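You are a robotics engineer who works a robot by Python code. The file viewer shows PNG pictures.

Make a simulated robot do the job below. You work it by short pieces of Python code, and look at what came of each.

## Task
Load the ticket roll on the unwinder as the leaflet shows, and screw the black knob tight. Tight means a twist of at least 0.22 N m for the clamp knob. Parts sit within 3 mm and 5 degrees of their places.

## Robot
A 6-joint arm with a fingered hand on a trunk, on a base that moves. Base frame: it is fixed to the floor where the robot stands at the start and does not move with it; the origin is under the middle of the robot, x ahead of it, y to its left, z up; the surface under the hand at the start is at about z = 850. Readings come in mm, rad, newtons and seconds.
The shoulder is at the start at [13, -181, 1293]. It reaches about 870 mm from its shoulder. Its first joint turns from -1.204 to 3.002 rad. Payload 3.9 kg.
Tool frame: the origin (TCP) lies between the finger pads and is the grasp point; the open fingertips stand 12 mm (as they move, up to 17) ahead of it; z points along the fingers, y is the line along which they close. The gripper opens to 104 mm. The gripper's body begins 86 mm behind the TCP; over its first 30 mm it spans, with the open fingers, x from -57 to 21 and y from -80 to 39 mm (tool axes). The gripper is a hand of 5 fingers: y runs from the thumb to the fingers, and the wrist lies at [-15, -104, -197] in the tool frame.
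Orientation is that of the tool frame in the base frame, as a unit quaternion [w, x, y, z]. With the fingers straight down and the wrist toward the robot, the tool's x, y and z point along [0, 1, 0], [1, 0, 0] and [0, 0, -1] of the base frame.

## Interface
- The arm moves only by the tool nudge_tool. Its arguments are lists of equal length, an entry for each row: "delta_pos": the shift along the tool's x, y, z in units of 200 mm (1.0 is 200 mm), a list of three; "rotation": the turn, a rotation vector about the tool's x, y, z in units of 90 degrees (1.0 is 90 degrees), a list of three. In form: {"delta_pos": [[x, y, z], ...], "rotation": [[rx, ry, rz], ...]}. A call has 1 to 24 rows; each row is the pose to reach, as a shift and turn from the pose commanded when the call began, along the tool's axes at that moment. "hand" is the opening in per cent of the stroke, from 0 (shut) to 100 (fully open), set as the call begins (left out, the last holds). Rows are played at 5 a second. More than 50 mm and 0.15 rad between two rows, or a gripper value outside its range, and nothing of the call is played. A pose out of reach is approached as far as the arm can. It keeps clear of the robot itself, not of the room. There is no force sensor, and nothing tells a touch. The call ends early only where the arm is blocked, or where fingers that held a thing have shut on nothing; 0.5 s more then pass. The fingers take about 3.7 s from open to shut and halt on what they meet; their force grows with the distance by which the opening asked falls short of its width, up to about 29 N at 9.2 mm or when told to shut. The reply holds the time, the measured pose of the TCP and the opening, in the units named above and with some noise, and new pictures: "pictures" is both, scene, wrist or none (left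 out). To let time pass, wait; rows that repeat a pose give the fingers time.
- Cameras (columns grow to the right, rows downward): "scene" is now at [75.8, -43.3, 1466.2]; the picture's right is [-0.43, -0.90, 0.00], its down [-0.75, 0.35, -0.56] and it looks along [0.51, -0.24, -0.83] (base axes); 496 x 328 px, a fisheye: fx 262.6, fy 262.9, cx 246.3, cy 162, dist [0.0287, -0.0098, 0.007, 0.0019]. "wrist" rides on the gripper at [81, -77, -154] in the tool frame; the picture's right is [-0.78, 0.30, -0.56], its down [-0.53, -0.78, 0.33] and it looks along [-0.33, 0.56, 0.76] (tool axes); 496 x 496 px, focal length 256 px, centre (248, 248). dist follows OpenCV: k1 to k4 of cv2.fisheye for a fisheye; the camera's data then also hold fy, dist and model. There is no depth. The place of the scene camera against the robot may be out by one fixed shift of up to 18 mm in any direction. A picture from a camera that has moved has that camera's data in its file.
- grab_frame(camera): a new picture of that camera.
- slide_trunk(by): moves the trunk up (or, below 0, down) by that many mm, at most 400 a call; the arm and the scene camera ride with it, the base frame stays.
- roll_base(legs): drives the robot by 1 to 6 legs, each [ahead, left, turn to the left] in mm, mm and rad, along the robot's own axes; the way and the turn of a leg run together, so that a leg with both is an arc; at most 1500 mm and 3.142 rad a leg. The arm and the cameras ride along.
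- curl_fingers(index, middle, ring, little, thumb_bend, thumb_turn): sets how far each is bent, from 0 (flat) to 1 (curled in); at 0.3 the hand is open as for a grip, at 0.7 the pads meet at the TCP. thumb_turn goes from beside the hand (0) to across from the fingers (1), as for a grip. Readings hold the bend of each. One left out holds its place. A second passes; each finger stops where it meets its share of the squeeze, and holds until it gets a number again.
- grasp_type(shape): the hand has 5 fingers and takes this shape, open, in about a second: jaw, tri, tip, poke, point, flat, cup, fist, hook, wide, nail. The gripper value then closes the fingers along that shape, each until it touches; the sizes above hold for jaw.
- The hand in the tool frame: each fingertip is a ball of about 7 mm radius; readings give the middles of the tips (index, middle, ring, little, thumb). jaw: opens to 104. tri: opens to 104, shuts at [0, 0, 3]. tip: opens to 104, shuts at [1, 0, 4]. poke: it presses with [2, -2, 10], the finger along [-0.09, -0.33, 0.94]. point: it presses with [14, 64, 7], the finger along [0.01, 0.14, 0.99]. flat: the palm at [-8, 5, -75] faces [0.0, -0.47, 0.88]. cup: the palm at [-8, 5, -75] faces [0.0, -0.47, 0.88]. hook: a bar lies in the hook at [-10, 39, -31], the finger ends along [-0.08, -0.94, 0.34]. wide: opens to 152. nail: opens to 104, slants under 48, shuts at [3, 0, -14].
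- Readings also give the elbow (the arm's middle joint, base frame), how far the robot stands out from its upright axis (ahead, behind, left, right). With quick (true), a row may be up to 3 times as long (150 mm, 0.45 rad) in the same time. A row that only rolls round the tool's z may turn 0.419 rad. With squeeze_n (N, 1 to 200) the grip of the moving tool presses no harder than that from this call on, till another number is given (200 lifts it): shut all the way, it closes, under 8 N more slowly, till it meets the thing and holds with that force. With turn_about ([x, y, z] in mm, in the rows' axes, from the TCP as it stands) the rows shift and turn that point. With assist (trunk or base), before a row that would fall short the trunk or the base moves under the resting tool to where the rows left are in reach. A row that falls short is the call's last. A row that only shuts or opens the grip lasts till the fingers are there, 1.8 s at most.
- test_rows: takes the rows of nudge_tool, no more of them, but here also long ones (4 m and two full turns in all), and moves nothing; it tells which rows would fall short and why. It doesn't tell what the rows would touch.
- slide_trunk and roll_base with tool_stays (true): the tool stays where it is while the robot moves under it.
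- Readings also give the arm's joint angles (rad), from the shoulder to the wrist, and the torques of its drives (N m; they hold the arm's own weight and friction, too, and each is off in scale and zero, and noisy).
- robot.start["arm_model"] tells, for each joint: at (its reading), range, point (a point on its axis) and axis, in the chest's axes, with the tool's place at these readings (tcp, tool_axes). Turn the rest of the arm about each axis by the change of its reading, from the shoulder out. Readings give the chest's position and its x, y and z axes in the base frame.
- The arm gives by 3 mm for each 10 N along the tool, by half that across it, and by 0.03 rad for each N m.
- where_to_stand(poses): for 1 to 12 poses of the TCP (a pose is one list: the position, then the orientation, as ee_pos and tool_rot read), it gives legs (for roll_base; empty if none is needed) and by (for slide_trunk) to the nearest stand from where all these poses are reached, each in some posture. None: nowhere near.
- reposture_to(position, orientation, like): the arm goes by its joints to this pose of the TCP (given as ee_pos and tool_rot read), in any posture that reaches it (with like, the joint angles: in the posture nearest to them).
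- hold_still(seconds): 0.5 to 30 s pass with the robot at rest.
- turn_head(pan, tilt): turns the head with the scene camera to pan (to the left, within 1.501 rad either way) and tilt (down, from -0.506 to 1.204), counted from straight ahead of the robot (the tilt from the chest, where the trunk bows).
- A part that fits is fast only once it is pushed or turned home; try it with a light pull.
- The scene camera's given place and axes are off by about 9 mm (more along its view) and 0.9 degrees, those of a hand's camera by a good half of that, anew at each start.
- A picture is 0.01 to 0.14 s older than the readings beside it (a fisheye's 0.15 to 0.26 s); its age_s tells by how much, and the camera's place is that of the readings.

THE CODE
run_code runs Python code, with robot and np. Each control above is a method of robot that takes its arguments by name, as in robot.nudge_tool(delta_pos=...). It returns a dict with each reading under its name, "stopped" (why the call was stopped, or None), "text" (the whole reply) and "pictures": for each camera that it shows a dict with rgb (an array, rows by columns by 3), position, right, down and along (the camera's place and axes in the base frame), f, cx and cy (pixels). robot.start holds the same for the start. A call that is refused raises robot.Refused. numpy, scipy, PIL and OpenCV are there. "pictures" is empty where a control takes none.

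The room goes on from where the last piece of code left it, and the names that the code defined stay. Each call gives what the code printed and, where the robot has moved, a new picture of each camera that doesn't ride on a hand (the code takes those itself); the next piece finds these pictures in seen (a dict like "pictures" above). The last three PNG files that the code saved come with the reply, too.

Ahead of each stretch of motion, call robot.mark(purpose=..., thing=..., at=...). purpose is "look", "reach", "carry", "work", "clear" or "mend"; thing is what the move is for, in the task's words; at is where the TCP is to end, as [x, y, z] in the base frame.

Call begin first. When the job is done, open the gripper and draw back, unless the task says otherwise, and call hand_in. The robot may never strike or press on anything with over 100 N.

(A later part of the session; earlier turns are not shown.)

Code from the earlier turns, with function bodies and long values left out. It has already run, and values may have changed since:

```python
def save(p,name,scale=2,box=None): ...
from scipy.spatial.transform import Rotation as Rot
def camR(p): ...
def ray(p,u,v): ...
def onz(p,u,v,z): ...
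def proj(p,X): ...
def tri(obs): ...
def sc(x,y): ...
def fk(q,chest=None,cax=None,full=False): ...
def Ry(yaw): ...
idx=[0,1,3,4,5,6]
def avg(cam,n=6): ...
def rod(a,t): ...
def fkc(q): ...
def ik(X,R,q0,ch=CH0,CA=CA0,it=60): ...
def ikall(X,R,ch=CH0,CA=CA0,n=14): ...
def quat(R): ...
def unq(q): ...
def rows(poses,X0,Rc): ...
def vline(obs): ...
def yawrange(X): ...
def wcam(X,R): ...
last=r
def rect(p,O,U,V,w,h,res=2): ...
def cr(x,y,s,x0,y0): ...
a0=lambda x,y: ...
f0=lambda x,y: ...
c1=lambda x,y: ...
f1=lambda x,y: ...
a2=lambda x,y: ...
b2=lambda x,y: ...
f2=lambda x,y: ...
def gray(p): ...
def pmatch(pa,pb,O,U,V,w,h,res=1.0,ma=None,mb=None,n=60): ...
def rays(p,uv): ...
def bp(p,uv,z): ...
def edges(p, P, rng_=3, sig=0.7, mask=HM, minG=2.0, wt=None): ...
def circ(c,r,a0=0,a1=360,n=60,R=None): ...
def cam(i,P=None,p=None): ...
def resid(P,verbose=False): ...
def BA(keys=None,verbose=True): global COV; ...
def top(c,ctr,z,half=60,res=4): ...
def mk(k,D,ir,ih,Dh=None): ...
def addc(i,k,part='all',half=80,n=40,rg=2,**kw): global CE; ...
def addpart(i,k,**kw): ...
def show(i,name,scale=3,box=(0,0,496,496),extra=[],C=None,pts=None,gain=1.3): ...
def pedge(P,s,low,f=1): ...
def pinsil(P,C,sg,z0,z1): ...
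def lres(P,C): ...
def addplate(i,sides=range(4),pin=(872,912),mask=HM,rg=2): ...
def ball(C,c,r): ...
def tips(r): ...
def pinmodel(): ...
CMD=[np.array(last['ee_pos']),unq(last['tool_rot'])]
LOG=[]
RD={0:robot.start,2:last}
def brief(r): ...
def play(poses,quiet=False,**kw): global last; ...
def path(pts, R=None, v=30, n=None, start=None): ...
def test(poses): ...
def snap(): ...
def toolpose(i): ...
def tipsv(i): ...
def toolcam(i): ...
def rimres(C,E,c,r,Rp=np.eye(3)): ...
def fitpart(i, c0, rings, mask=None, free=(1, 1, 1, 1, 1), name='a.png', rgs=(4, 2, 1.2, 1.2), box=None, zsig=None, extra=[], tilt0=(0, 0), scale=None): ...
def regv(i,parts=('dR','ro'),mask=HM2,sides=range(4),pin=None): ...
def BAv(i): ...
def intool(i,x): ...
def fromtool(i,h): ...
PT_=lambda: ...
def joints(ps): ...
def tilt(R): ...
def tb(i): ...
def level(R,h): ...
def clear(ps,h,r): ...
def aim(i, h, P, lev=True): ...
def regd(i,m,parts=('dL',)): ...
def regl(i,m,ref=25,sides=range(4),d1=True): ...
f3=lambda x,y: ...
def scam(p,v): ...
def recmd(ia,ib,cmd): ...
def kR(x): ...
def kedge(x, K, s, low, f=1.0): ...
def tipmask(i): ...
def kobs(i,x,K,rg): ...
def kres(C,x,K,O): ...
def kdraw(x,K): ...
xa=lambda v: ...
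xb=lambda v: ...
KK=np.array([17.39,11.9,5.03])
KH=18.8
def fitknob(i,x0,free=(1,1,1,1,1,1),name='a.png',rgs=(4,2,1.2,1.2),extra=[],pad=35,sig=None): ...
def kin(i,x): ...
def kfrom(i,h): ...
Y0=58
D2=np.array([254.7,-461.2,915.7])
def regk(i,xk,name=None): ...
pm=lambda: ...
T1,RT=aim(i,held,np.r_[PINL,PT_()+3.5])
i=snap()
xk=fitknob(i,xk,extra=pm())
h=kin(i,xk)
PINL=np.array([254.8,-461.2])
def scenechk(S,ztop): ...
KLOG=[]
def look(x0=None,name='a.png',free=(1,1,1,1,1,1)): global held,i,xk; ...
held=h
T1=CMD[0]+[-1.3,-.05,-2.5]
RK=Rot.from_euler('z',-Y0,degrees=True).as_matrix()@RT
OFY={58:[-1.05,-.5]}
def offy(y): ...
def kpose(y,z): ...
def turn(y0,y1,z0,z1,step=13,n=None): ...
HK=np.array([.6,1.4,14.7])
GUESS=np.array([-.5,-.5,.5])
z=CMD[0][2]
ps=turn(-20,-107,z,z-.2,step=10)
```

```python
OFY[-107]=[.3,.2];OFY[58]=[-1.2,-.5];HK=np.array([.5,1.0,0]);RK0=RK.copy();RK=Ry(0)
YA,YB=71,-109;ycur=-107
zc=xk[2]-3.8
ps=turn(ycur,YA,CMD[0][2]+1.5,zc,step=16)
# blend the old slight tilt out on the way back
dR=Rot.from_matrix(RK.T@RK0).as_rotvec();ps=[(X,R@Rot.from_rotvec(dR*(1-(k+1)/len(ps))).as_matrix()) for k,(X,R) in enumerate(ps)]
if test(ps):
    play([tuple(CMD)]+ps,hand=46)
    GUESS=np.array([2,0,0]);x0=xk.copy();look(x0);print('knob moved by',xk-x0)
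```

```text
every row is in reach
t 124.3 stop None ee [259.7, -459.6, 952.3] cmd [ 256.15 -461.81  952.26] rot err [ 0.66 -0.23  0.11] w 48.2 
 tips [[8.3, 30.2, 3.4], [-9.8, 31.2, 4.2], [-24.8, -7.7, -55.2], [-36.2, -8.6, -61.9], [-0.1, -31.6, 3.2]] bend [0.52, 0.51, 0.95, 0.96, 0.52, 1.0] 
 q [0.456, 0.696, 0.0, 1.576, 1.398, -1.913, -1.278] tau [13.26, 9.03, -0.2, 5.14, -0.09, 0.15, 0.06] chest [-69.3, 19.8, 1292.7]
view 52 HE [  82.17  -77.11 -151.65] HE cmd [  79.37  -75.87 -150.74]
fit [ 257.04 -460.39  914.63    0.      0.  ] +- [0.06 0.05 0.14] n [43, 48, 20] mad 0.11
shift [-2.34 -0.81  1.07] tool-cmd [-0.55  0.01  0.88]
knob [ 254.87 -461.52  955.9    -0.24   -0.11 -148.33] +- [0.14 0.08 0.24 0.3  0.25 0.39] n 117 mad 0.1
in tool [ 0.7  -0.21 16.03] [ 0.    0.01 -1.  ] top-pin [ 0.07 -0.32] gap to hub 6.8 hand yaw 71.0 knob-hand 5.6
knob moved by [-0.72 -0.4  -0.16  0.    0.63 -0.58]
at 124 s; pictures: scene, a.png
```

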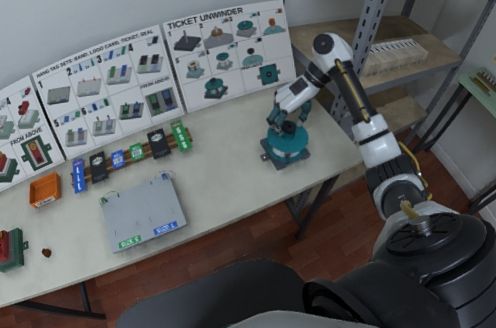

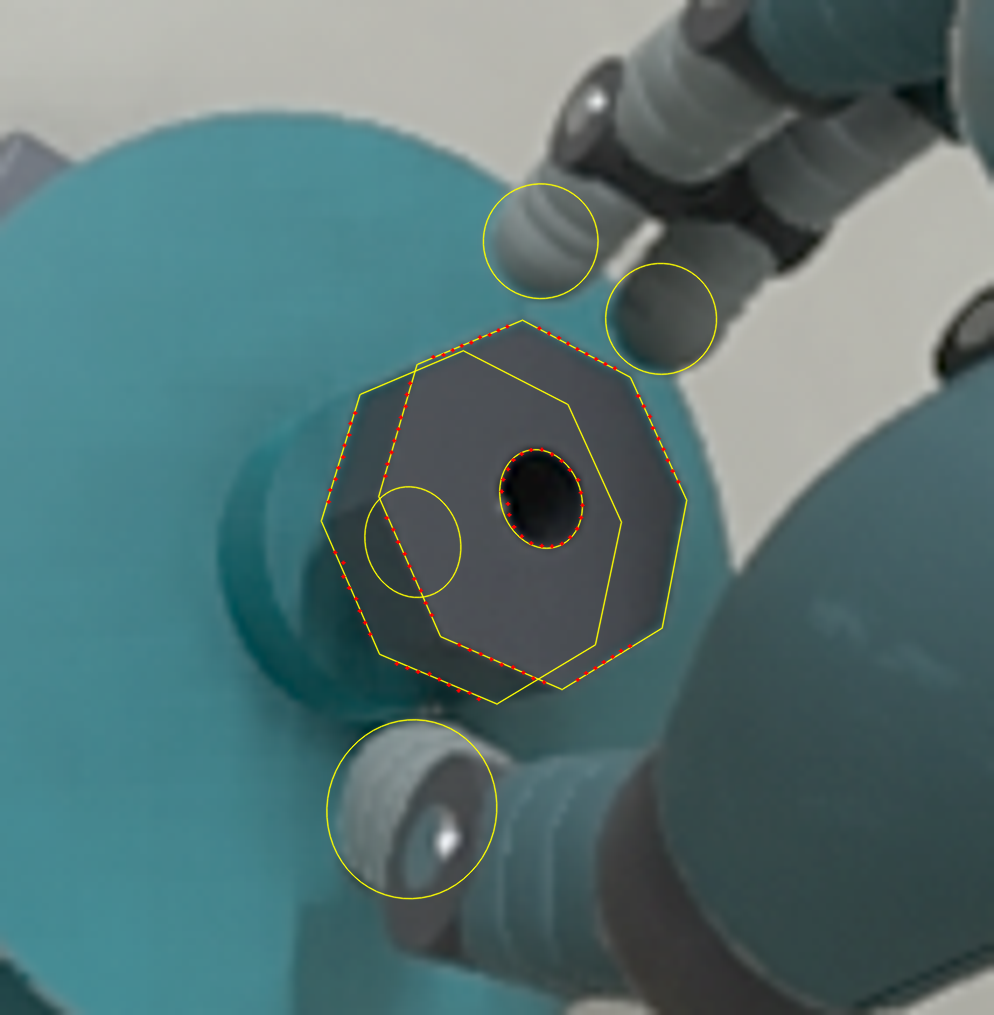

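```python
OFY[71]=[-.8,0]
def stroke(dz=1.5,sq=10,ya=YA,yb=YB,step=14,name='a.png'):
    global GUESS,ycur
    z=CMD[0][2];x0=xk.copy()
    r=play([tuple(CMD)]+turn(ya,yb,z-.5,z-dz,step),hand=0,squeeze_n=sq);ycur=yb
    if r['stopped']: return None
    GUESS=np.array([-.4,1,-.5]);x1=x0.copy();x1[5]+=yb-ya;x1[2]-=.6;look(x1,name);print('== sank',round(x0[2]-xk[2],2),'turned',round(x0[5]-xk[5],1))
    return x0[5]-xk[5]
def back(ya=YA,name='b.png'):
    global GUESS,ycur
    x0=xk.copy();zc=xk[2]-3.6
    r=play([tuple(CMD)]+turn(ycur,ya,CMD[0][2],zc,step=16),hand=45,quiet=True);ycur=ya
    if r['stopped']: return False
    GUESS=np.array([2.2,.5,-.5]);look(x0,name);return True
if stroke() is not None: back()
```

```text
t 128.7 stop None ee [253.5, -460.2, 950.2] cmd [ 254.35 -460.29  950.76] rot err [-0.08 -0.45 -0.23] w 29.6 
 tips [[9.5, 22.5, 3.6], [-8.9, 19.7, 4.7], [-25.2, -4.5, -66.3], [-37.2, -5.4, -71.7], [0.4, -24.1, 3.6]] bend [0.58, 0.6, 1.0, 1.0, 0.58, 1.0] 
 q [0.37, 0.068, 0.0, 1.716, -0.644, -1.974, 1.274] tau [13.5, 1.86, -0.3, 5.65, -0.84, 0.74, 0.16] chest [-70.1, 21.9, 1292.0]
view 53 HE [  80.56  -78.18 -153.37] HE cmd [  78.82  -77.47 -153.54]
fit [ 252.97 -459.11  915.6     0.      0.  ] +- [0.06 0.07 0.17] n [39, 50, 14] mad 0.19
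shift [ 1.73 -2.09  0.1 ] tool-cmd [1.31 0.25 1.36]
knob [ 255.65 -461.02  955.39   -0.37   -0.4  -326.76] +- [0.16 0.09 0.26 0.4  0.27 0.45] n 101 mad 0.1
in tool [ 0.35  0.98 15.53] [-0. -0. -1.] top-pin [0.85 0.18] gap to hub 6.29 hand yaw -109.3 knob-hand 7.5
== sank 0.51 turned 178.4
view 54 HE [  83.12  -78.24 -151.91] HE cmd [  82.88  -75.81 -150.91]
fit [ 255.78 -460.41  914.9     0.      0.  ] +- [0.06 0.05 0.15] n [38, 45, 18] mad 0.11
shift [-1.08 -0.79  0.8 ] tool-cmd [-2.32 -0.15  0.54]
knob [ 254.84 -461.61  955.18   -0.31   -0.11 -326.46] +- [0.14 0.07 0.23 0.3  0.26 0.42] n 115 mad 0.1
in tool [-1.09  1.11 15.95] [ 0.    0.01 -1.  ] top-pin [ 0.04 -0.41] gap to hub 6.08 hand yaw 70.8 knob-hand 7.7
at 133 s; pictures: scene, a.png, b.png
```

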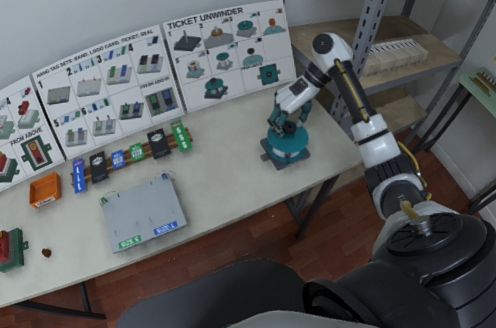

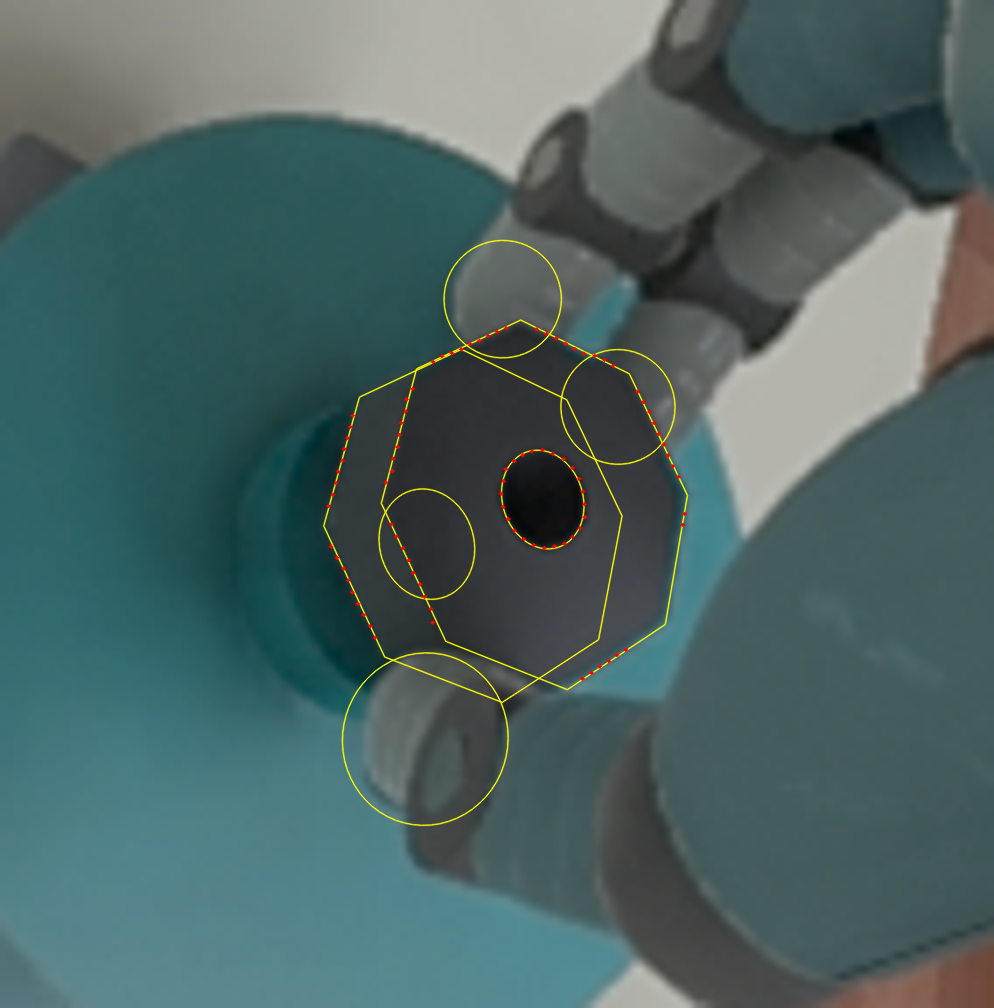

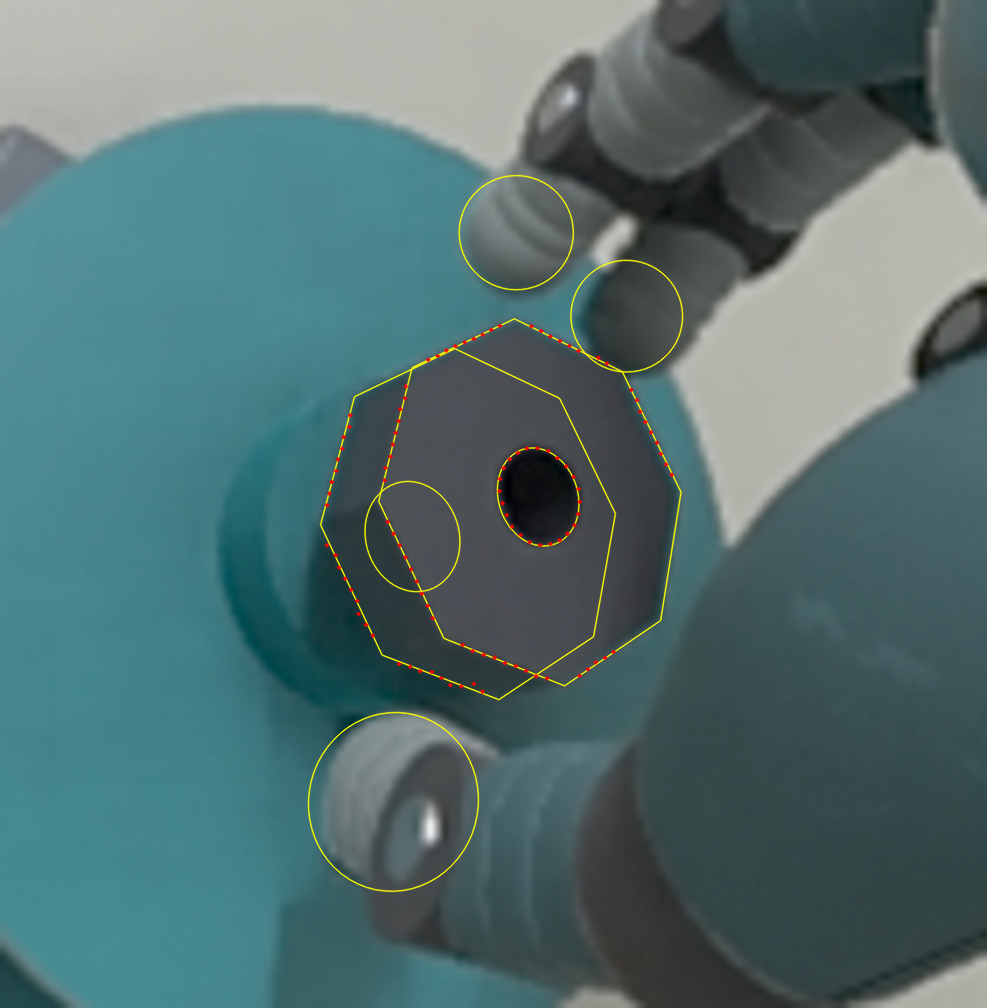

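```python
import io,contextlib
def quiet(f,*a,**k):
    b=io.StringIO()
    with contextlib.redirect_stdout(b): r=f(*a,**k)
    print('\n'.join(l for l in b.getvalue().split('\n') if l.startswith(('t ',' q',' tips','in tool','==','shift','stopped'))));return r
OFY[71]=[-1.3,0];OFY[-107]=[.4,.1]
for n in range(4):
    z0=xk[2];t=quiet(stroke,dz=1.2)
    if t is None or abs(t-178)>7 or abs(last['joint torques'][6])>.3: break
    if not quiet(back): break
    print('#### sank',z0-xk[2])
    if z0-xk[2]<.35: break
```

```text
t 137.1 stop None ee [255.9, -459.4, 948.5] cmd [ 254.25 -460.19  950.59] rot err [ 0.23 -0.04 -0.23] w 30.8 
 tips [[9.4, 22.1, 4.2], [-9.1, 22.1, 2.7], [-25.7, -3.7, -66.5], [-37.0, -5.7, -71.5], [-0.3, -22.9, 3.1]] bend [0.58, 0.59, 1.0, 1.0, 0.58, 1.0] 
 q [0.374, 0.068, 0.0, 1.707, -0.639, -1.977, 1.274] tau [13.02, 3.05, -0.44, 6.07, -1.38, 0.14, 0.05] chest [-69.1, 20.4, 1292.1]
shift [-0.07 -2.18  1.6 ] tool-cmd [ 2.91 -0.23  0.16]
in tool [-0.86  1.   14.47] [-0.01 -0.   -1.  ] top-pin [1.11 0.15] gap to hub 5.98 hand yaw -109.3 knob-hand 9.9
== sank 0.11 turned 177.9
shift [ 0.31 -0.89  1.32] tool-cmd [-1.62 -0.13  0.24]
in tool [-4.61 10.59 20.2 ] [-0.13 -0.19 -0.97] top-pin [8.86 2.98] gap to hub 0.77 hand yaw 70.8 knob-hand 11.5
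#### sank 5.316122198129278
t 145.7 stop None ee [254.4, -459.4, 950.5] cmd [ 254.25 -460.19  950.28] rot err [-0.11  0.02 -0.23] w 29.9 
 tips [[7.9, 22.8, 4.2], [-9.8, 21.0, 3.9], [-24.4, -4.4, -64.8], [-36.7, -5.1, -70.8], [-0.1, -24.5, 2.4]] bend [0.58, 0.6, 1.0, 1.0, 0.58, 1.0] 
 q [0.372, 0.065, 0.0, 1.709, -0.651, -1.976, 1.271] tau [14.29, 1.83, -0.21, 6.13, -0.79, 0.59, 0.12] chest [-68.8, 20.3, 1292.6]
shift [ 1.08 -1.9   0.28] tool-cmd [ 1.54 -0.11  1.11]
in tool [ 3.27 -2.43 29.41] [-0.   -0.02 -1.  ] top-pin [4.97 2.5 ] gap to hub -8.34 hand yaw -109.2 knob-hand 18.9
== sank 9.11 turned 172.6
shift [-1.07 -0.85  0.09] tool-cmd [-1.51 -0.07  0.06]
in tool [0.54 0.68 1.85] [-0.01  0.   -1.  ] top-pin [-0.17 -0.47] gap to hub 5.07 hand yaw 70.8 knob-hand 11.8
#### sank -4.3048777470436335
at 150 s; pictures: scene, a.png, b.png
```

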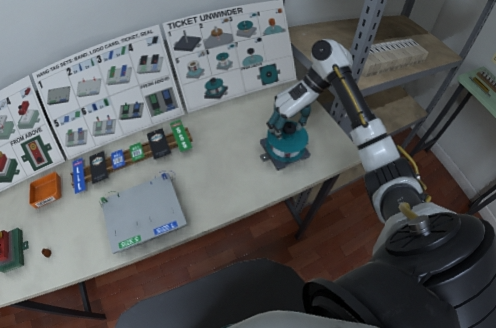

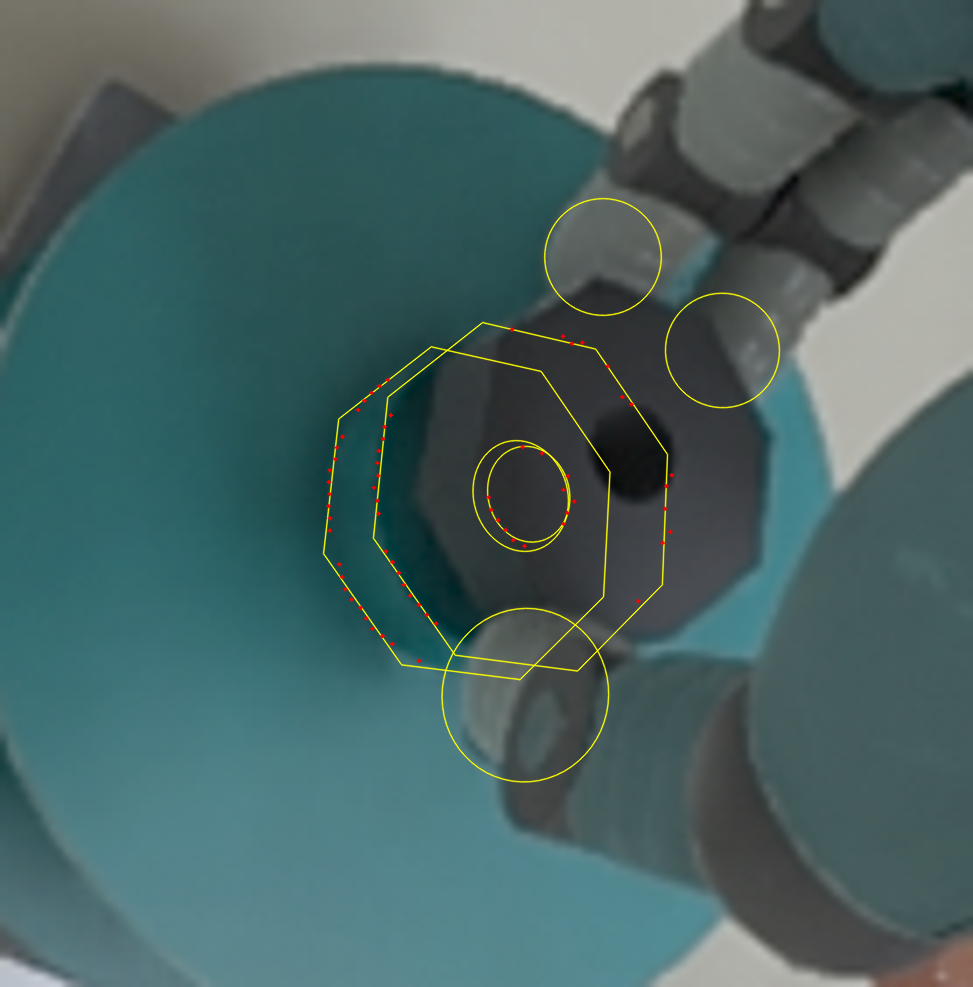

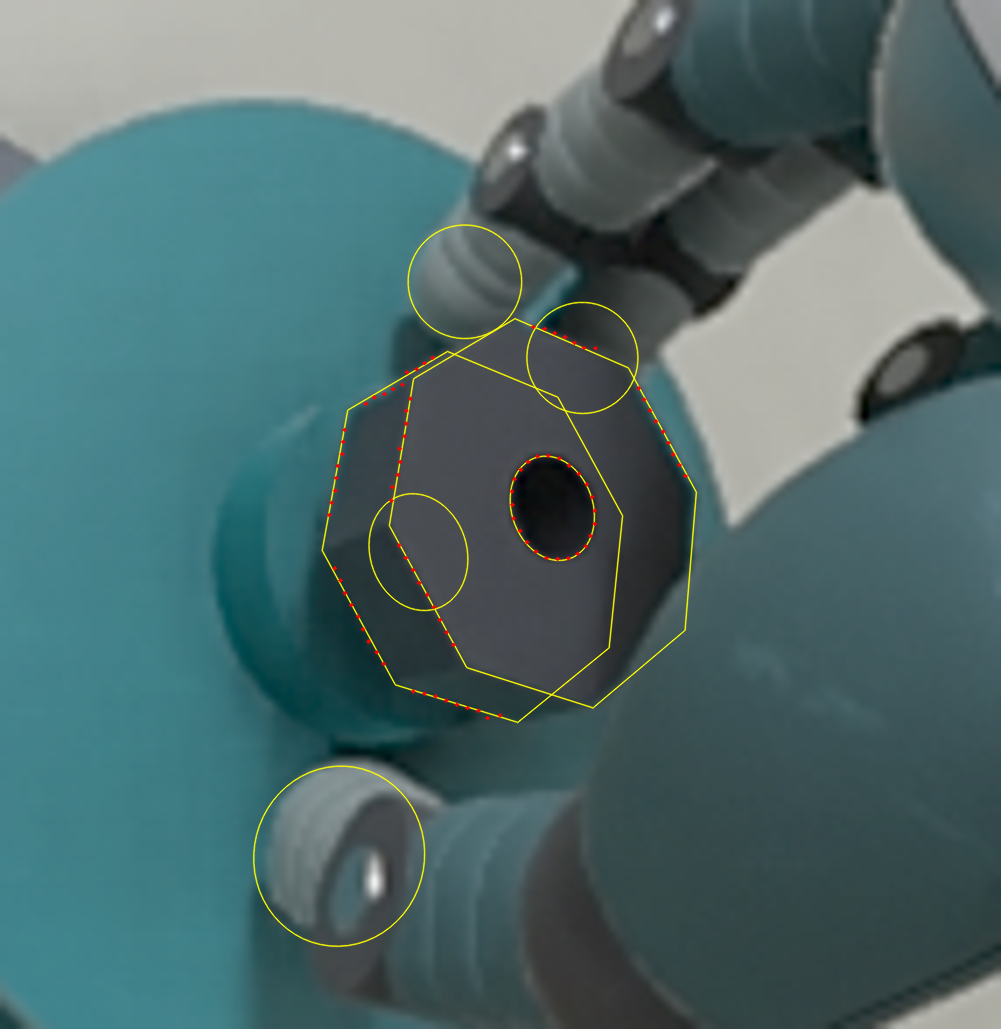

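```python
KC=np.array([255.1,-461.35])
def refit(i,z,yaw,name=None):
    x=np.array([*KC,z,0,0,yaw]);best=None;C=cam(i)
    for dy in(0,-11,11,-22,22):
        with contextlib.redirect_stdout(io.StringIO()): y=fitknob(i,x+[0,0,0,0,0,dy],(1,1,1,0,0,1),None,rgs=(3,1.5,1.2),sig=[.5,.5,2,1,1,30])
        O=kobs(i,y,KK,1.2);sc=(np.abs(kres(C,y,KK,O))<.35).sum()
        if best is None or sc>best[0]+3: best=(sc,y)
    y=best[1];y[5]=yaw+(y[5]-yaw+15)%45-15
    with contextlib.redirect_stdout(io.StringIO()):
        y=fitknob(i,y,(1,1,1,0,0,1),name,rgs=(1.2,),extra=tb(i),pad=45)
    return y,best[0]
for j,yaw,off,x in KLOG[3:]:
    y,sc=refit(j,955.9-.36*(j-52),-148-178*((j-51)//2));print(j,round(yaw),y,sc,'gap',round(y[2]-KH-D2[2]-14.6,2))
xk=y
def look(x0,name='a.png'):
    global xk,held,i
    i=snap();regk(i,np.r_[KC,x0[2]]+GUESS);xk,sc=refit(i,x0[2],x0[5],name);held=kin(i,xk);X,R=toolpose(i)
    yaw=np.degrees(np.arctan2(R[1,1],R[0,1]));print('in tool',held[0],'inliers',sc,'top-pin',xk[:2]-KC,'gap to hub',round(xk[2]-KH-D2[2]-14.6,2),'hand yaw',round(yaw,1),'knob-hand',round((xk[5]-yaw+22.5)%45-22.5,1))
    KLOG.append((i,yaw,X-CMD[0],xk.copy()))
    assert sc>55 and abs(xk[2]-x0[2])<1.6 and np.linalg.norm(xk[:2]-KC)<2,'fit doubtful'
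```

```text
52 71 [ 254.89 -461.52  955.88    0.      0.   -148.27] 103 gap 6.78
53 -109 [ 255.56 -461.08  955.24    0.      0.   -326.96] 91 gap 6.14
54 71 [ 254.88 -461.59  955.11    0.      0.   -326.42] 102 gap 6.01
55 -109 [ 255.71 -461.13  954.77    0.      0.   -504.54] 76 gap 5.67
56 71 [ 254.93 -461.52  954.38    0.      0.   -505.25] 100 gap 5.28
57 -109 [ 255.63 -461.12  954.05    0.      0.   -681.75] 81 gap 4.95
58 71 [ 254.65 -461.65  954.15    0.      0.   -682.98] 78 gap 5.05
at 150 s; pictures: none, as the robot has not moved
```

```python
xk[2]=953.75;OFY[-107]=[1.0,0]
robot.mark(purpose='mend',thing='black knob',at=[*PINL.round(),950])
play([kpose(YA,943),kpose(YA,950.3)],quiet=True)
robot.mark(purpose='work',thing='black knob',at=[*PINL.round(),946])
for n in range(3):
    z0=xk[2];t=quiet(stroke,dz=1.2)
    if t is None or abs(t-178)>6 or abs(last['joint torques'][6])>.3: break
    if not quiet(back): break
    print('#### sank',z0-xk[2])
    if z0-xk[2]<.35: break
```

```text
t 154.9 stop None ee [254.2, -459.8, 948.7] cmd [ 253.65 -460.09  949.1 ] rot err [-0.21  0.15 -0.23] w 27.6 
 tips [[9.0, 21.7, 5.3], [-9.2, 20.1, 4.8], [-24.7, -3.9, -65.8], [-37.6, -6.4, -70.4], [0.3, -24.0, 3.0]] bend [0.58, 0.6, 1.0, 1.0, 0.58, 1.0] 
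 q [0.37, 0.066, 0.0, 1.71, -0.649, -1.976, 1.269] tau [13.32, 0.33, -0.24, 5.96, -0.88, -0.21, -0.02] chest [-70.1, 18.8, 1293.2]
shift [ 1.53 -1.26 -0.14] tool-cmd [ 1.97 -0.59  1.42]
in tool [ 0.04  0.35 16.26] inliers 78 top-pin [0.42 0.28] gap to hub 3.95 hand yaw -109.2 knob-hand 12.2
== sank 0.7 turned 178.9
shift [-1.36 -0.8  -0.43] tool-cmd [-1.22 -0.08  0.82]
in tool [ 0.38  0.58 16.19] inliers 98 top-pin [-0.19 -0.19] gap to hub 3.79 hand yaw 70.9 knob-hand 12.3
#### sank 0.8587357295917855
t 163.0 stop None ee [254.0, -460.0, 946.8] cmd [ 253.65 -460.09  948.25] rot err [ 0.3  -0.28 -0.23] w 31.7 
 tips [[7.9, 23.6, 4.0], [-8.9, 21.1, 3.5], [-24.8, -4.9, -64.4], [-36.9, -5.9, -69.5], [0.0, -23.9, 3.7]] bend [0.58, 0.6, 1.0, 1.0, 0.57, 1.0] 
 q [0.367, 0.07, 0.0, 1.712, -0.635, -1.974, 1.278] tau [13.73, 2.06, -0.24, 6.17, -1.31, 0.28, 0.1] chest [-69.4, 21.2, 1293.2]
shift [ 1.71 -0.25  0.53] tool-cmd [ 1.89 -0.03  0.37]
in tool [ 0.4   0.92 14.74] inliers 80 top-pin [0.58 0.29] gap to hub 3.58 hand yaw -109.2 knob-hand 14.8
== sank 0.21 turned 177.5
shift [-1.34 -0.41  0.87] tool-cmd [-0.87 -0.75  0.69]
in tool [ 0.91  1.23 16.28] inliers 93 top-pin [-0.18 -0.14] gap to hub 3.19 hand yaw 70.7 knob-hand 14.5
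#### sank 0.5991227031443032
t 171.2 stop None ee [254.3, -458.6, 947.4] cmd [ 253.65 -460.09  947.88] rot err [ 0.08 -0.24 -0.23] w 31.8 
 tips [[8.8, 22.0, 4.0], [-8.4, 21.0, 3.3], [-24.6, -5.1, -64.9], [-36.9, -6.2, -71.6], [-1.0, -23.9, 2.3]] bend [0.58, 0.6, 1.0, 1.0, 0.57, 1.0] 
 q [0.365, 0.068, 0.0, 1.714, -0.637, -1.97, 1.278] tau [13.74, 1.05, -0.35, 5.48, -0.88, 0.42, 0.1] chest [-69.6, 21.3, 1291.7]
shift [ 0.2  -2.27  1.83] tool-cmd [1.77 0.02 0.75]
in tool [ 0.56  0.98 15.54] inliers 80 top-pin [0.63 0.22] gap to hub 2.78 hand yaw -109.2 knob-hand 16.2
== sank 0.41 turned 178.1
shift [-2.25 -1.43 -0.39] tool-cmd [-2.03 -0.55  0.43]
in tool [-0.09  1.15 15.66] inliers 86 top-pin [-0.41 -0.35] gap to hub 2.75 hand yaw 70.8 knob-hand 15.7
#### sank 0.4398657820194103
at 175 s; pictures: scene, a.png, b.png
```

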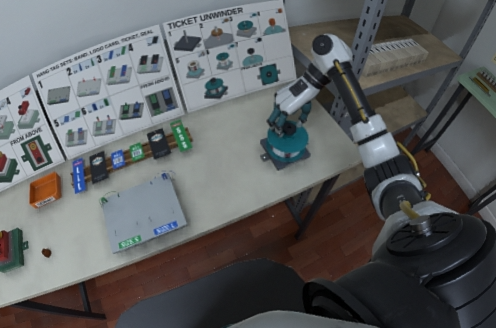

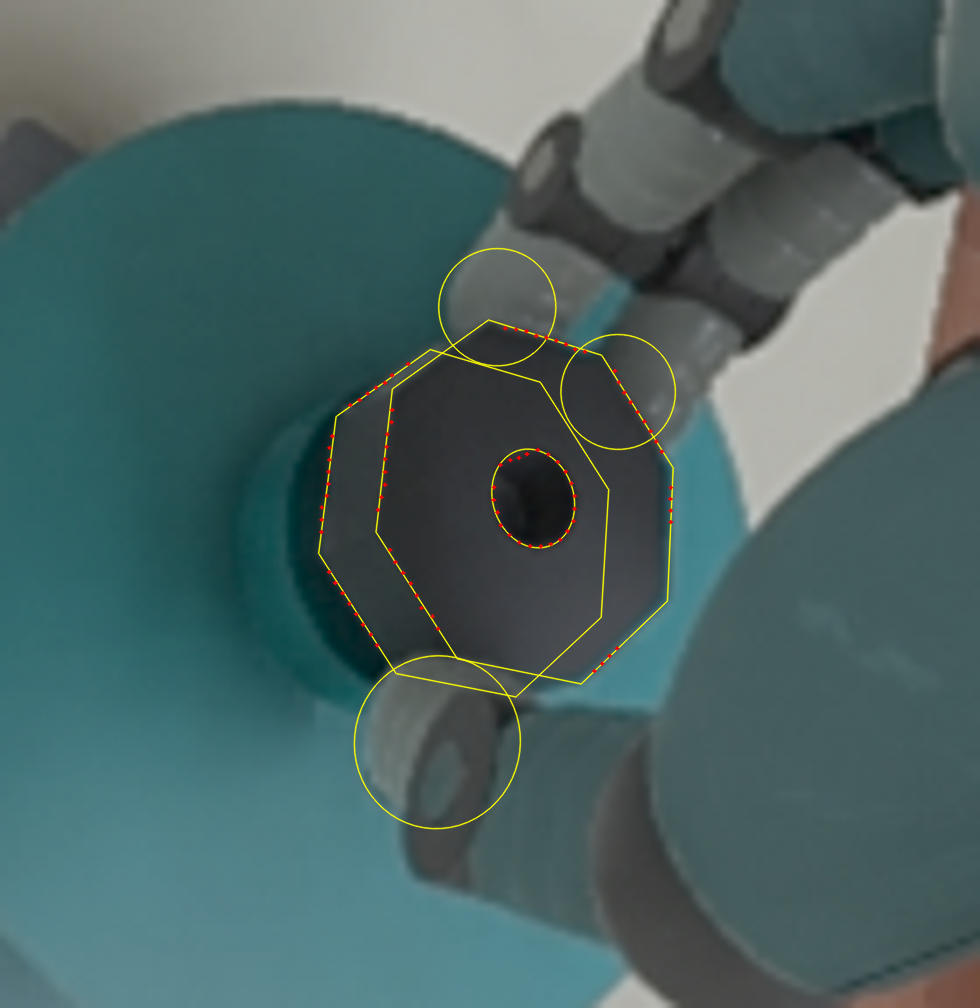

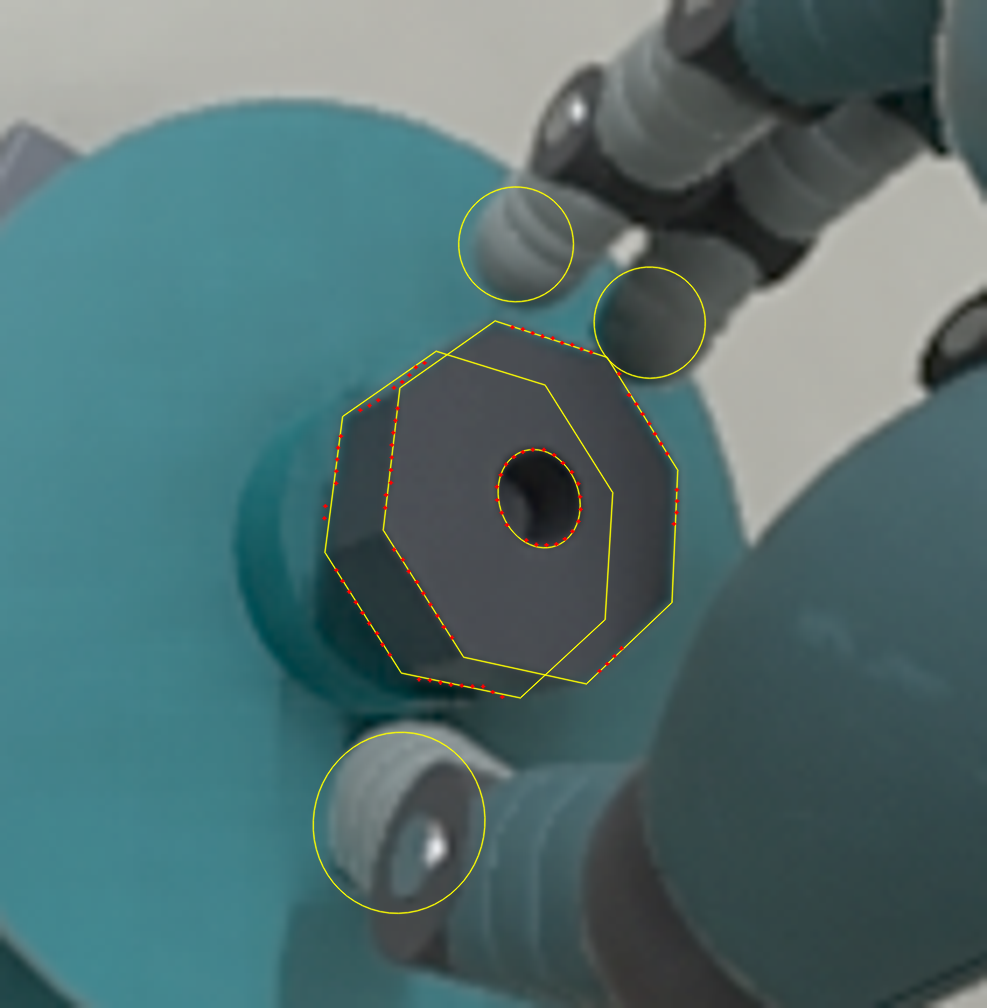

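```python
def seg(y1,dz,first=False,sq=10,step=14,name='a.png'):
    global GUESS,ycur
    z=CMD[0][2];x0=xk.copy();y0=ycur
    r=play(([tuple(CMD)] if first else [])+turn(y0,y1,z,z-dz,step),**(dict(hand=0,squeeze_n=sq) if first else {}));ycur=y1
    if r['stopped']: return None
    GUESS=np.array([np.interp(y1,[-109,-20,71],[-1,-1,1.7]),np.interp(y1,[-109,-20,71],[1.5,-.5,.8]),0]);x1=x0.copy();x1[5]+=y1-y0;x1[2]-=(y0-y1)/260;look(x1,name)
    lag=xk[5]-x1[5];print('== yaw',y1,'sank',round(x0[2]-xk[2],2),'lag',round(lag,1));return lag
done=False
for n in range(4):
    for k,y1 in enumerate((11,-49,-109)):
        lag=quiet(seg,y1,.6 if k==0 else .25,k==0)
        if lag is None or abs(lag)>5 or abs(last['joint torques'][6])>.27: done=True;break
    if done or not quiet(back): break
```

```text
t 178.1 stop None ee [256.3, -461.0, 947.2] cmd [ 255.05 -462.16  947.68] rot err [ 0.27 -0.22 -0.29] w 31.5 
 tips [[9.4, 21.9, 3.7], [-8.3, 21.1, 4.1], [-24.7, -5.2, -64.6], [-36.7, -4.4, -70.7], [-1.0, -23.9, 2.9]] bend [0.58, 0.59, 1.0, 1.0, 0.58, 1.0] 
 q [-0.002, 0.923, 0.0, 2.021, 1.063, -1.182, -0.148] tau [8.02, 10.61, 0.05, 5.61, -0.48, 0.63, 0.1] chest [-70.1, 18.1, 1292.5]
shift [-0.34 -0.33 -0.02] tool-cmd [-1.25  1.15  0.85]
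in tool [-0.54  1.23 16.25] inliers 77 top-pin [0.07 0.15] gap to hub 1.97 hand yaw 10.6 knob-hand 18.8
== yaw 11 sank 0.78 lag 2.9
t 179.6 stop None ee [254.7, -459.7, 946.4] cmd [ 254.17 -461.31  947.43] rot err [ 0.35 -0.6  -0.29] w 31.5 
 tips [[9.8, 23.2, 3.5], [-8.3, 21.1, 4.1], [-25.8, -4.6, -66.4], [-36.7, -4.4, -70.7], [-0.5, -22.7, 3.0]] bend [0.58, 0.59, 1.0, 1.0, 0.58, 1.0] 
 q [0.086, 0.377, 0.0, 2.089, 0.024, -1.609, 0.628] tau [8.95, 4.79, -0.01, 6.12, -0.6, 0.35, 0.06] chest [-69.7, 19.7, 1291.4]
shift [ 1.13 -1.    0.2 ] tool-cmd [0.07 1.48 0.67]
in tool [-0.12  1.6  15.9 ] inliers 72 top-pin [0.23 0.32] gap to hub 1.89 hand yaw -49.3 knob-hand 18.1
== yaw -49 sank 0.08 lag -0.6
t 181.1 stop None ee [254.3, -459.4, 946.5] cmd [ 253.65 -460.09  947.18] rot err [-0.06 -0.34 -0.34] w 31.6 
 tips [[9.8, 23.2, 3.5], [-8.3, 21.1, 4.1], [-25.8, -4.6, -66.4], [-36.7, -4.4, -70.7], [0.1, -23.2, 3.8]] bend [0.58, 0.6, 1.0, 1.0, 0.57, 1.0] 
 q [0.363, 0.068, 0.0, 1.714, -0.641, -1.97, 1.283] tau [13.48, 2.02, -0.17, 5.95, -1.04, 0.3, 0.07] chest [-68.8, 19.6, 1292.4]
shift [ 0.28 -3.07  0.82] tool-cmd [2.02 0.26 0.82]
in tool [ 0.45  1.16 15.54] inliers 80 top-pin [0.72 0.29] gap to hub 2.16 hand yaw -109.4 knob-hand 16.7
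== yaw -109 sank -0.27 lag -1.6
shift [-1.36 -1.26 -0.9 ] tool-cmd [-2.23 -1.15  1.36]
in tool [-0.12  1.91 16.92] inliers 87 top-pin [-0.29 -0.26] gap to hub 1.81 hand yaw 70.8 knob-hand 16.1
t 187.6 stop None ee [256.9, -461.3, 946.0] cmd [ 255.05 -462.16  947.06] rot err [ 0.28 -0.38 -0.13] w 31.2 
 tips [[8.2, 21.7, 3.2], [-9.9, 21.6, 3.9], [-24.3, -5.0, -66.0], [-36.5, -4.8, -70.5], [-1.1, -23.8, 3.1]] bend [0.58, 0.59, 1.0, 1.0, 0.58, 1.0] 
 q [-0.003, 0.927, 0.0, 2.019, 1.066, -1.176, -0.152] tau [7.26, 10.57, 0.07, 4.2, -0.56, 0.38, 0.15] chest [-71.4, 18.9, 1292.0]
shift [0.27 0.26 0.69] tool-cmd [-1.44  1.18  1.49]
in tool [-0.49  1.27 16.96] inliers 78 top-pin [-0.02  0.21] gap to hub 1.3 hand yaw 10.9 knob-hand 20.5
== yaw 11 sank 0.51 lag 4.5
t 189.3 stop None ee [256.7, -460.0, 947.0] cmd [ 254.17 -461.31  946.81] rot err [ 0.12 -0.32  0.33] w 30.8 
 tips [[9.4, 22.0, 3.9], [-9.0, 22.7, 3.9], [-24.3, -5.0, -66.0], [-36.5, -4.8, -70.5], [-1.1, -23.8, 3.1]] bend [0.59, 0.58, 1.0, 1.0, 0.58, 1.0] 
 q [0.094, 0.367, 0.0, 2.086, 0.017, -1.613, 0.611] tau [8.62, 6.35, 0.1, 4.98, -1.51, -0.07, 0.12] chest [-70.4, 20.8, 1293.1]
shift [ 1.04 -0.12  1.12] tool-cmd [1.79 3.35 1.81]
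in tool [-2.47  1.6  16.43] inliers 68 top-pin [0.13 0.6 ] gap to hub 1.87 hand yaw -48.7 knob-hand 0.4
== yaw -49 sank -0.57 lag 25.3
at 189 s; pictures: scene, b.png, a.png
```

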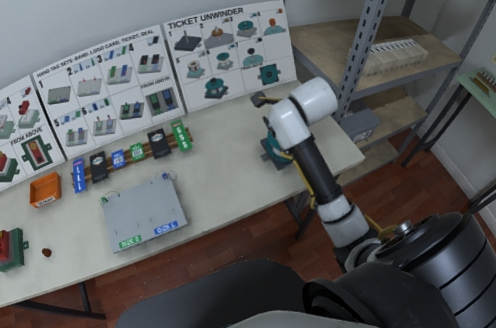

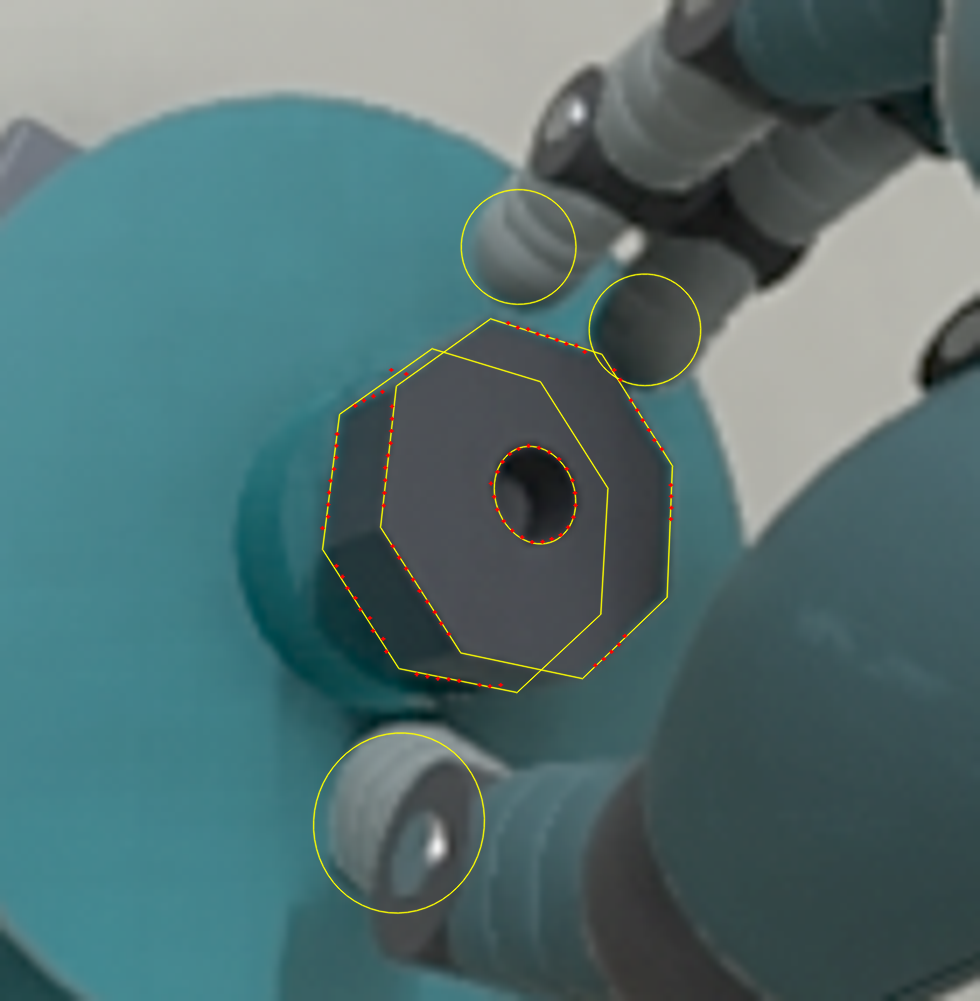

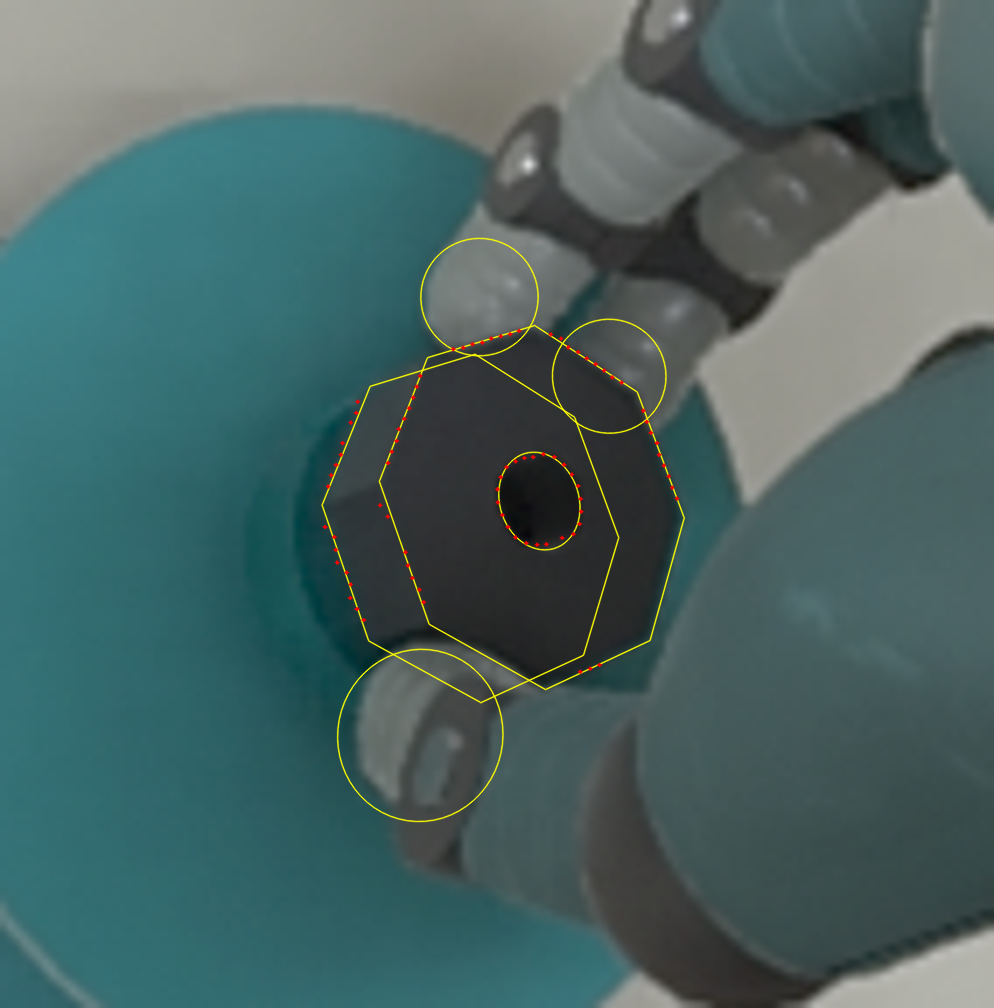

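```python
def wrench(r,tau0):
    q=np.array(r['joint angles']);x,Rc,P,A=fkc(q);CA=np.array(r['chest axes']).T;p=x+Rc@[0,1,3.5]
    J=np.vstack([np.cross(A,(p-P)/1000).T,A.T]);w=-np.linalg.solve(J.T,(np.array(r['joint torques'])-tau0)[idx]);return CA@w[:3],CA@w[3:]
free=[l[2] for l in LOG if abs(l[2]['joint angles'][4]-.024)<.002 and abs(l[2]['joint angles'][6]-.628)<.002][0]
print('before',wrench(last,np.array(free['joint torques'])))
lag=quiet(seg,-64,0,True,sq=15,step=3)
print('now',wrench(last,np.array(free['joint torques'])),'knob advanced',15-lag)
for j,yaw,off,x in KLOG[-8:]:
    l=[l for l in LOG if l[2] is RD[j]][0];print(j,round(yaw),'twist deg',np.degrees(Rot.from_matrix(toolpose(j)[1]@l[1].T).as_rotvec())[2].round(2),'knob',x[5].round(1))
```

```text
before (array([0.69, 4.38, 0.71]), array([-0.08, -0.26,  0.31]))
t 190.9 stop None ee [256.8, -460.0, 946.9] cmd [ 253.95 -460.92  946.81] rot err [ 0.5  -0.12  0.24] w 29.6 
 tips [[8.8, 22.5, 3.3], [-7.7, 21.9, 3.9], [-24.3, -5.0, -66.0], [-36.5, -4.8, -70.5], [-1.1, -23.8, 3.1]] bend [0.58, 0.59, 1.0, 1.0, 0.58, 1.0] 
 q [0.161, 0.241, 0.0, 2.018, -0.211, -1.703, 0.735] tau [8.98, 3.59, -0.27, 5.44, -0.88, 0.15, 0.29] chest [-70.7, 20.4, 1293.1]
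shift [ 0.75 -1.16 -0.88] tool-cmd [1.56 1.7  1.74]
in tool [-0.95  1.63 16.58] inliers 72 top-pin [0.32 0.38] gap to hub 1.66 hand yaw -63.7 knob-hand 6.8
== yaw -64 sank 0.22 lag 6.3
now (array([-5.5 , -4.53,  1.36]), array([ 1.13, -1.13,  1.15])) knob advanced 8.679220255210112
64 71 twist deg -0.18 knob -1218.5
65 11 twist deg -0.36 knob -1275.6
66 -49 twist deg -0.31 knob -1336.2
67 -109 twist deg -0.44 knob -1397.7
68 71 twist deg -0.17 knob -1398.1
69 11 twist deg -0.11 knob -1453.6
70 -49 twist deg 0.3 knob -1488.3
71 -64 twist deg 0.26 knob -1497.0
at 191 s; pictures: scene, a.png
```

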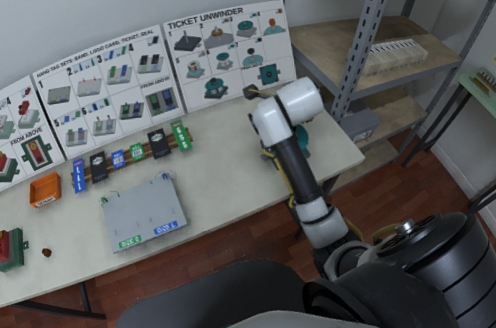

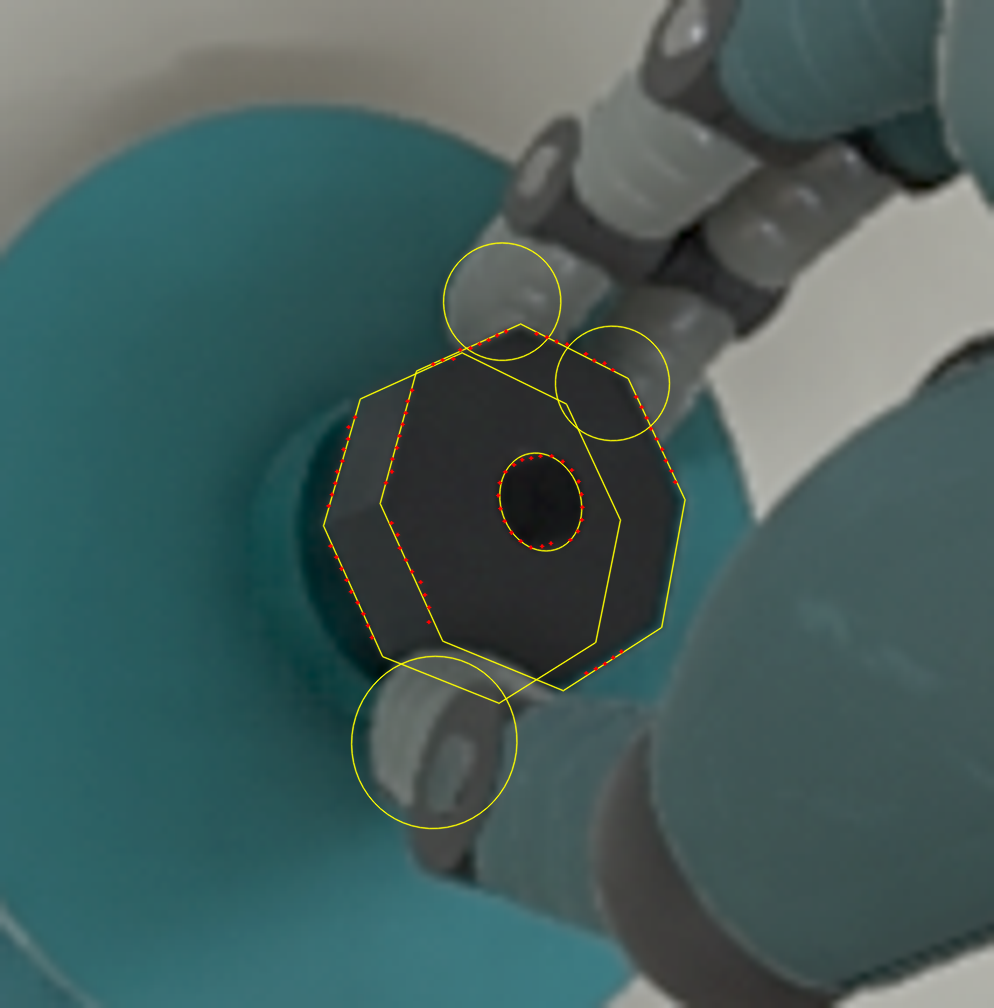

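```python
lag=quiet(seg,-82,0,True,sq=17,step=4);print('knob advanced',18-lag)
for j,yaw,off,x in KLOG[-3:]:
    l=[l for l in LOG if l[2] is RD[j]][0];print(j,round(yaw),'twist deg',np.degrees(Rot.from_matrix(toolpose(j)[1]@l[1].T).as_rotvec()).round(2),'knob',x[5].round(1))
```

```text
t 192.6 stop None ee [256.6, -459.6, 946.6] cmd [ 253.77 -460.51  946.81] rot err [ 0.15 -0.45  0.26] w 29.0 
 tips [[9.6, 22.3, 3.6], [-9.2, 22.1, 2.5], [-24.3, -5.0, -66.0], [-36.5, -4.8, -70.5], [3.5, -22.5, 2.9]] bend [0.59, 0.59, 1.0, 1.0, 0.58, 0.99] 
 q [0.236, 0.134, 0.0, 1.913, -0.443, -1.791, 0.925] tau [10.01, 2.01, -0.39, 5.53, -1.04, -0.27, 0.25] chest [-70.0, 20.6, 1293.1]
shift [ 0.99 -1.5   1.35] tool-cmd [1.99 1.38 1.31]
in tool [-0.72  2.03 16.48] inliers 72 top-pin [0.35 0.15] gap to hub 1.33 hand yaw -81.9 knob-hand 19.0
== yaw -82 sank 0.32 lag 12.1
knob advanced 5.916690310522426
70 -49 twist deg [ 0.13 -0.26  0.3 ] knob -1488.3
71 -64 twist deg [ 0.43 -0.14  0.26] knob -1497.0
72 -82 twist deg [ 0.16 -0.4   0.12] knob -1502.9
at 193 s; pictures: scene, a.png
```

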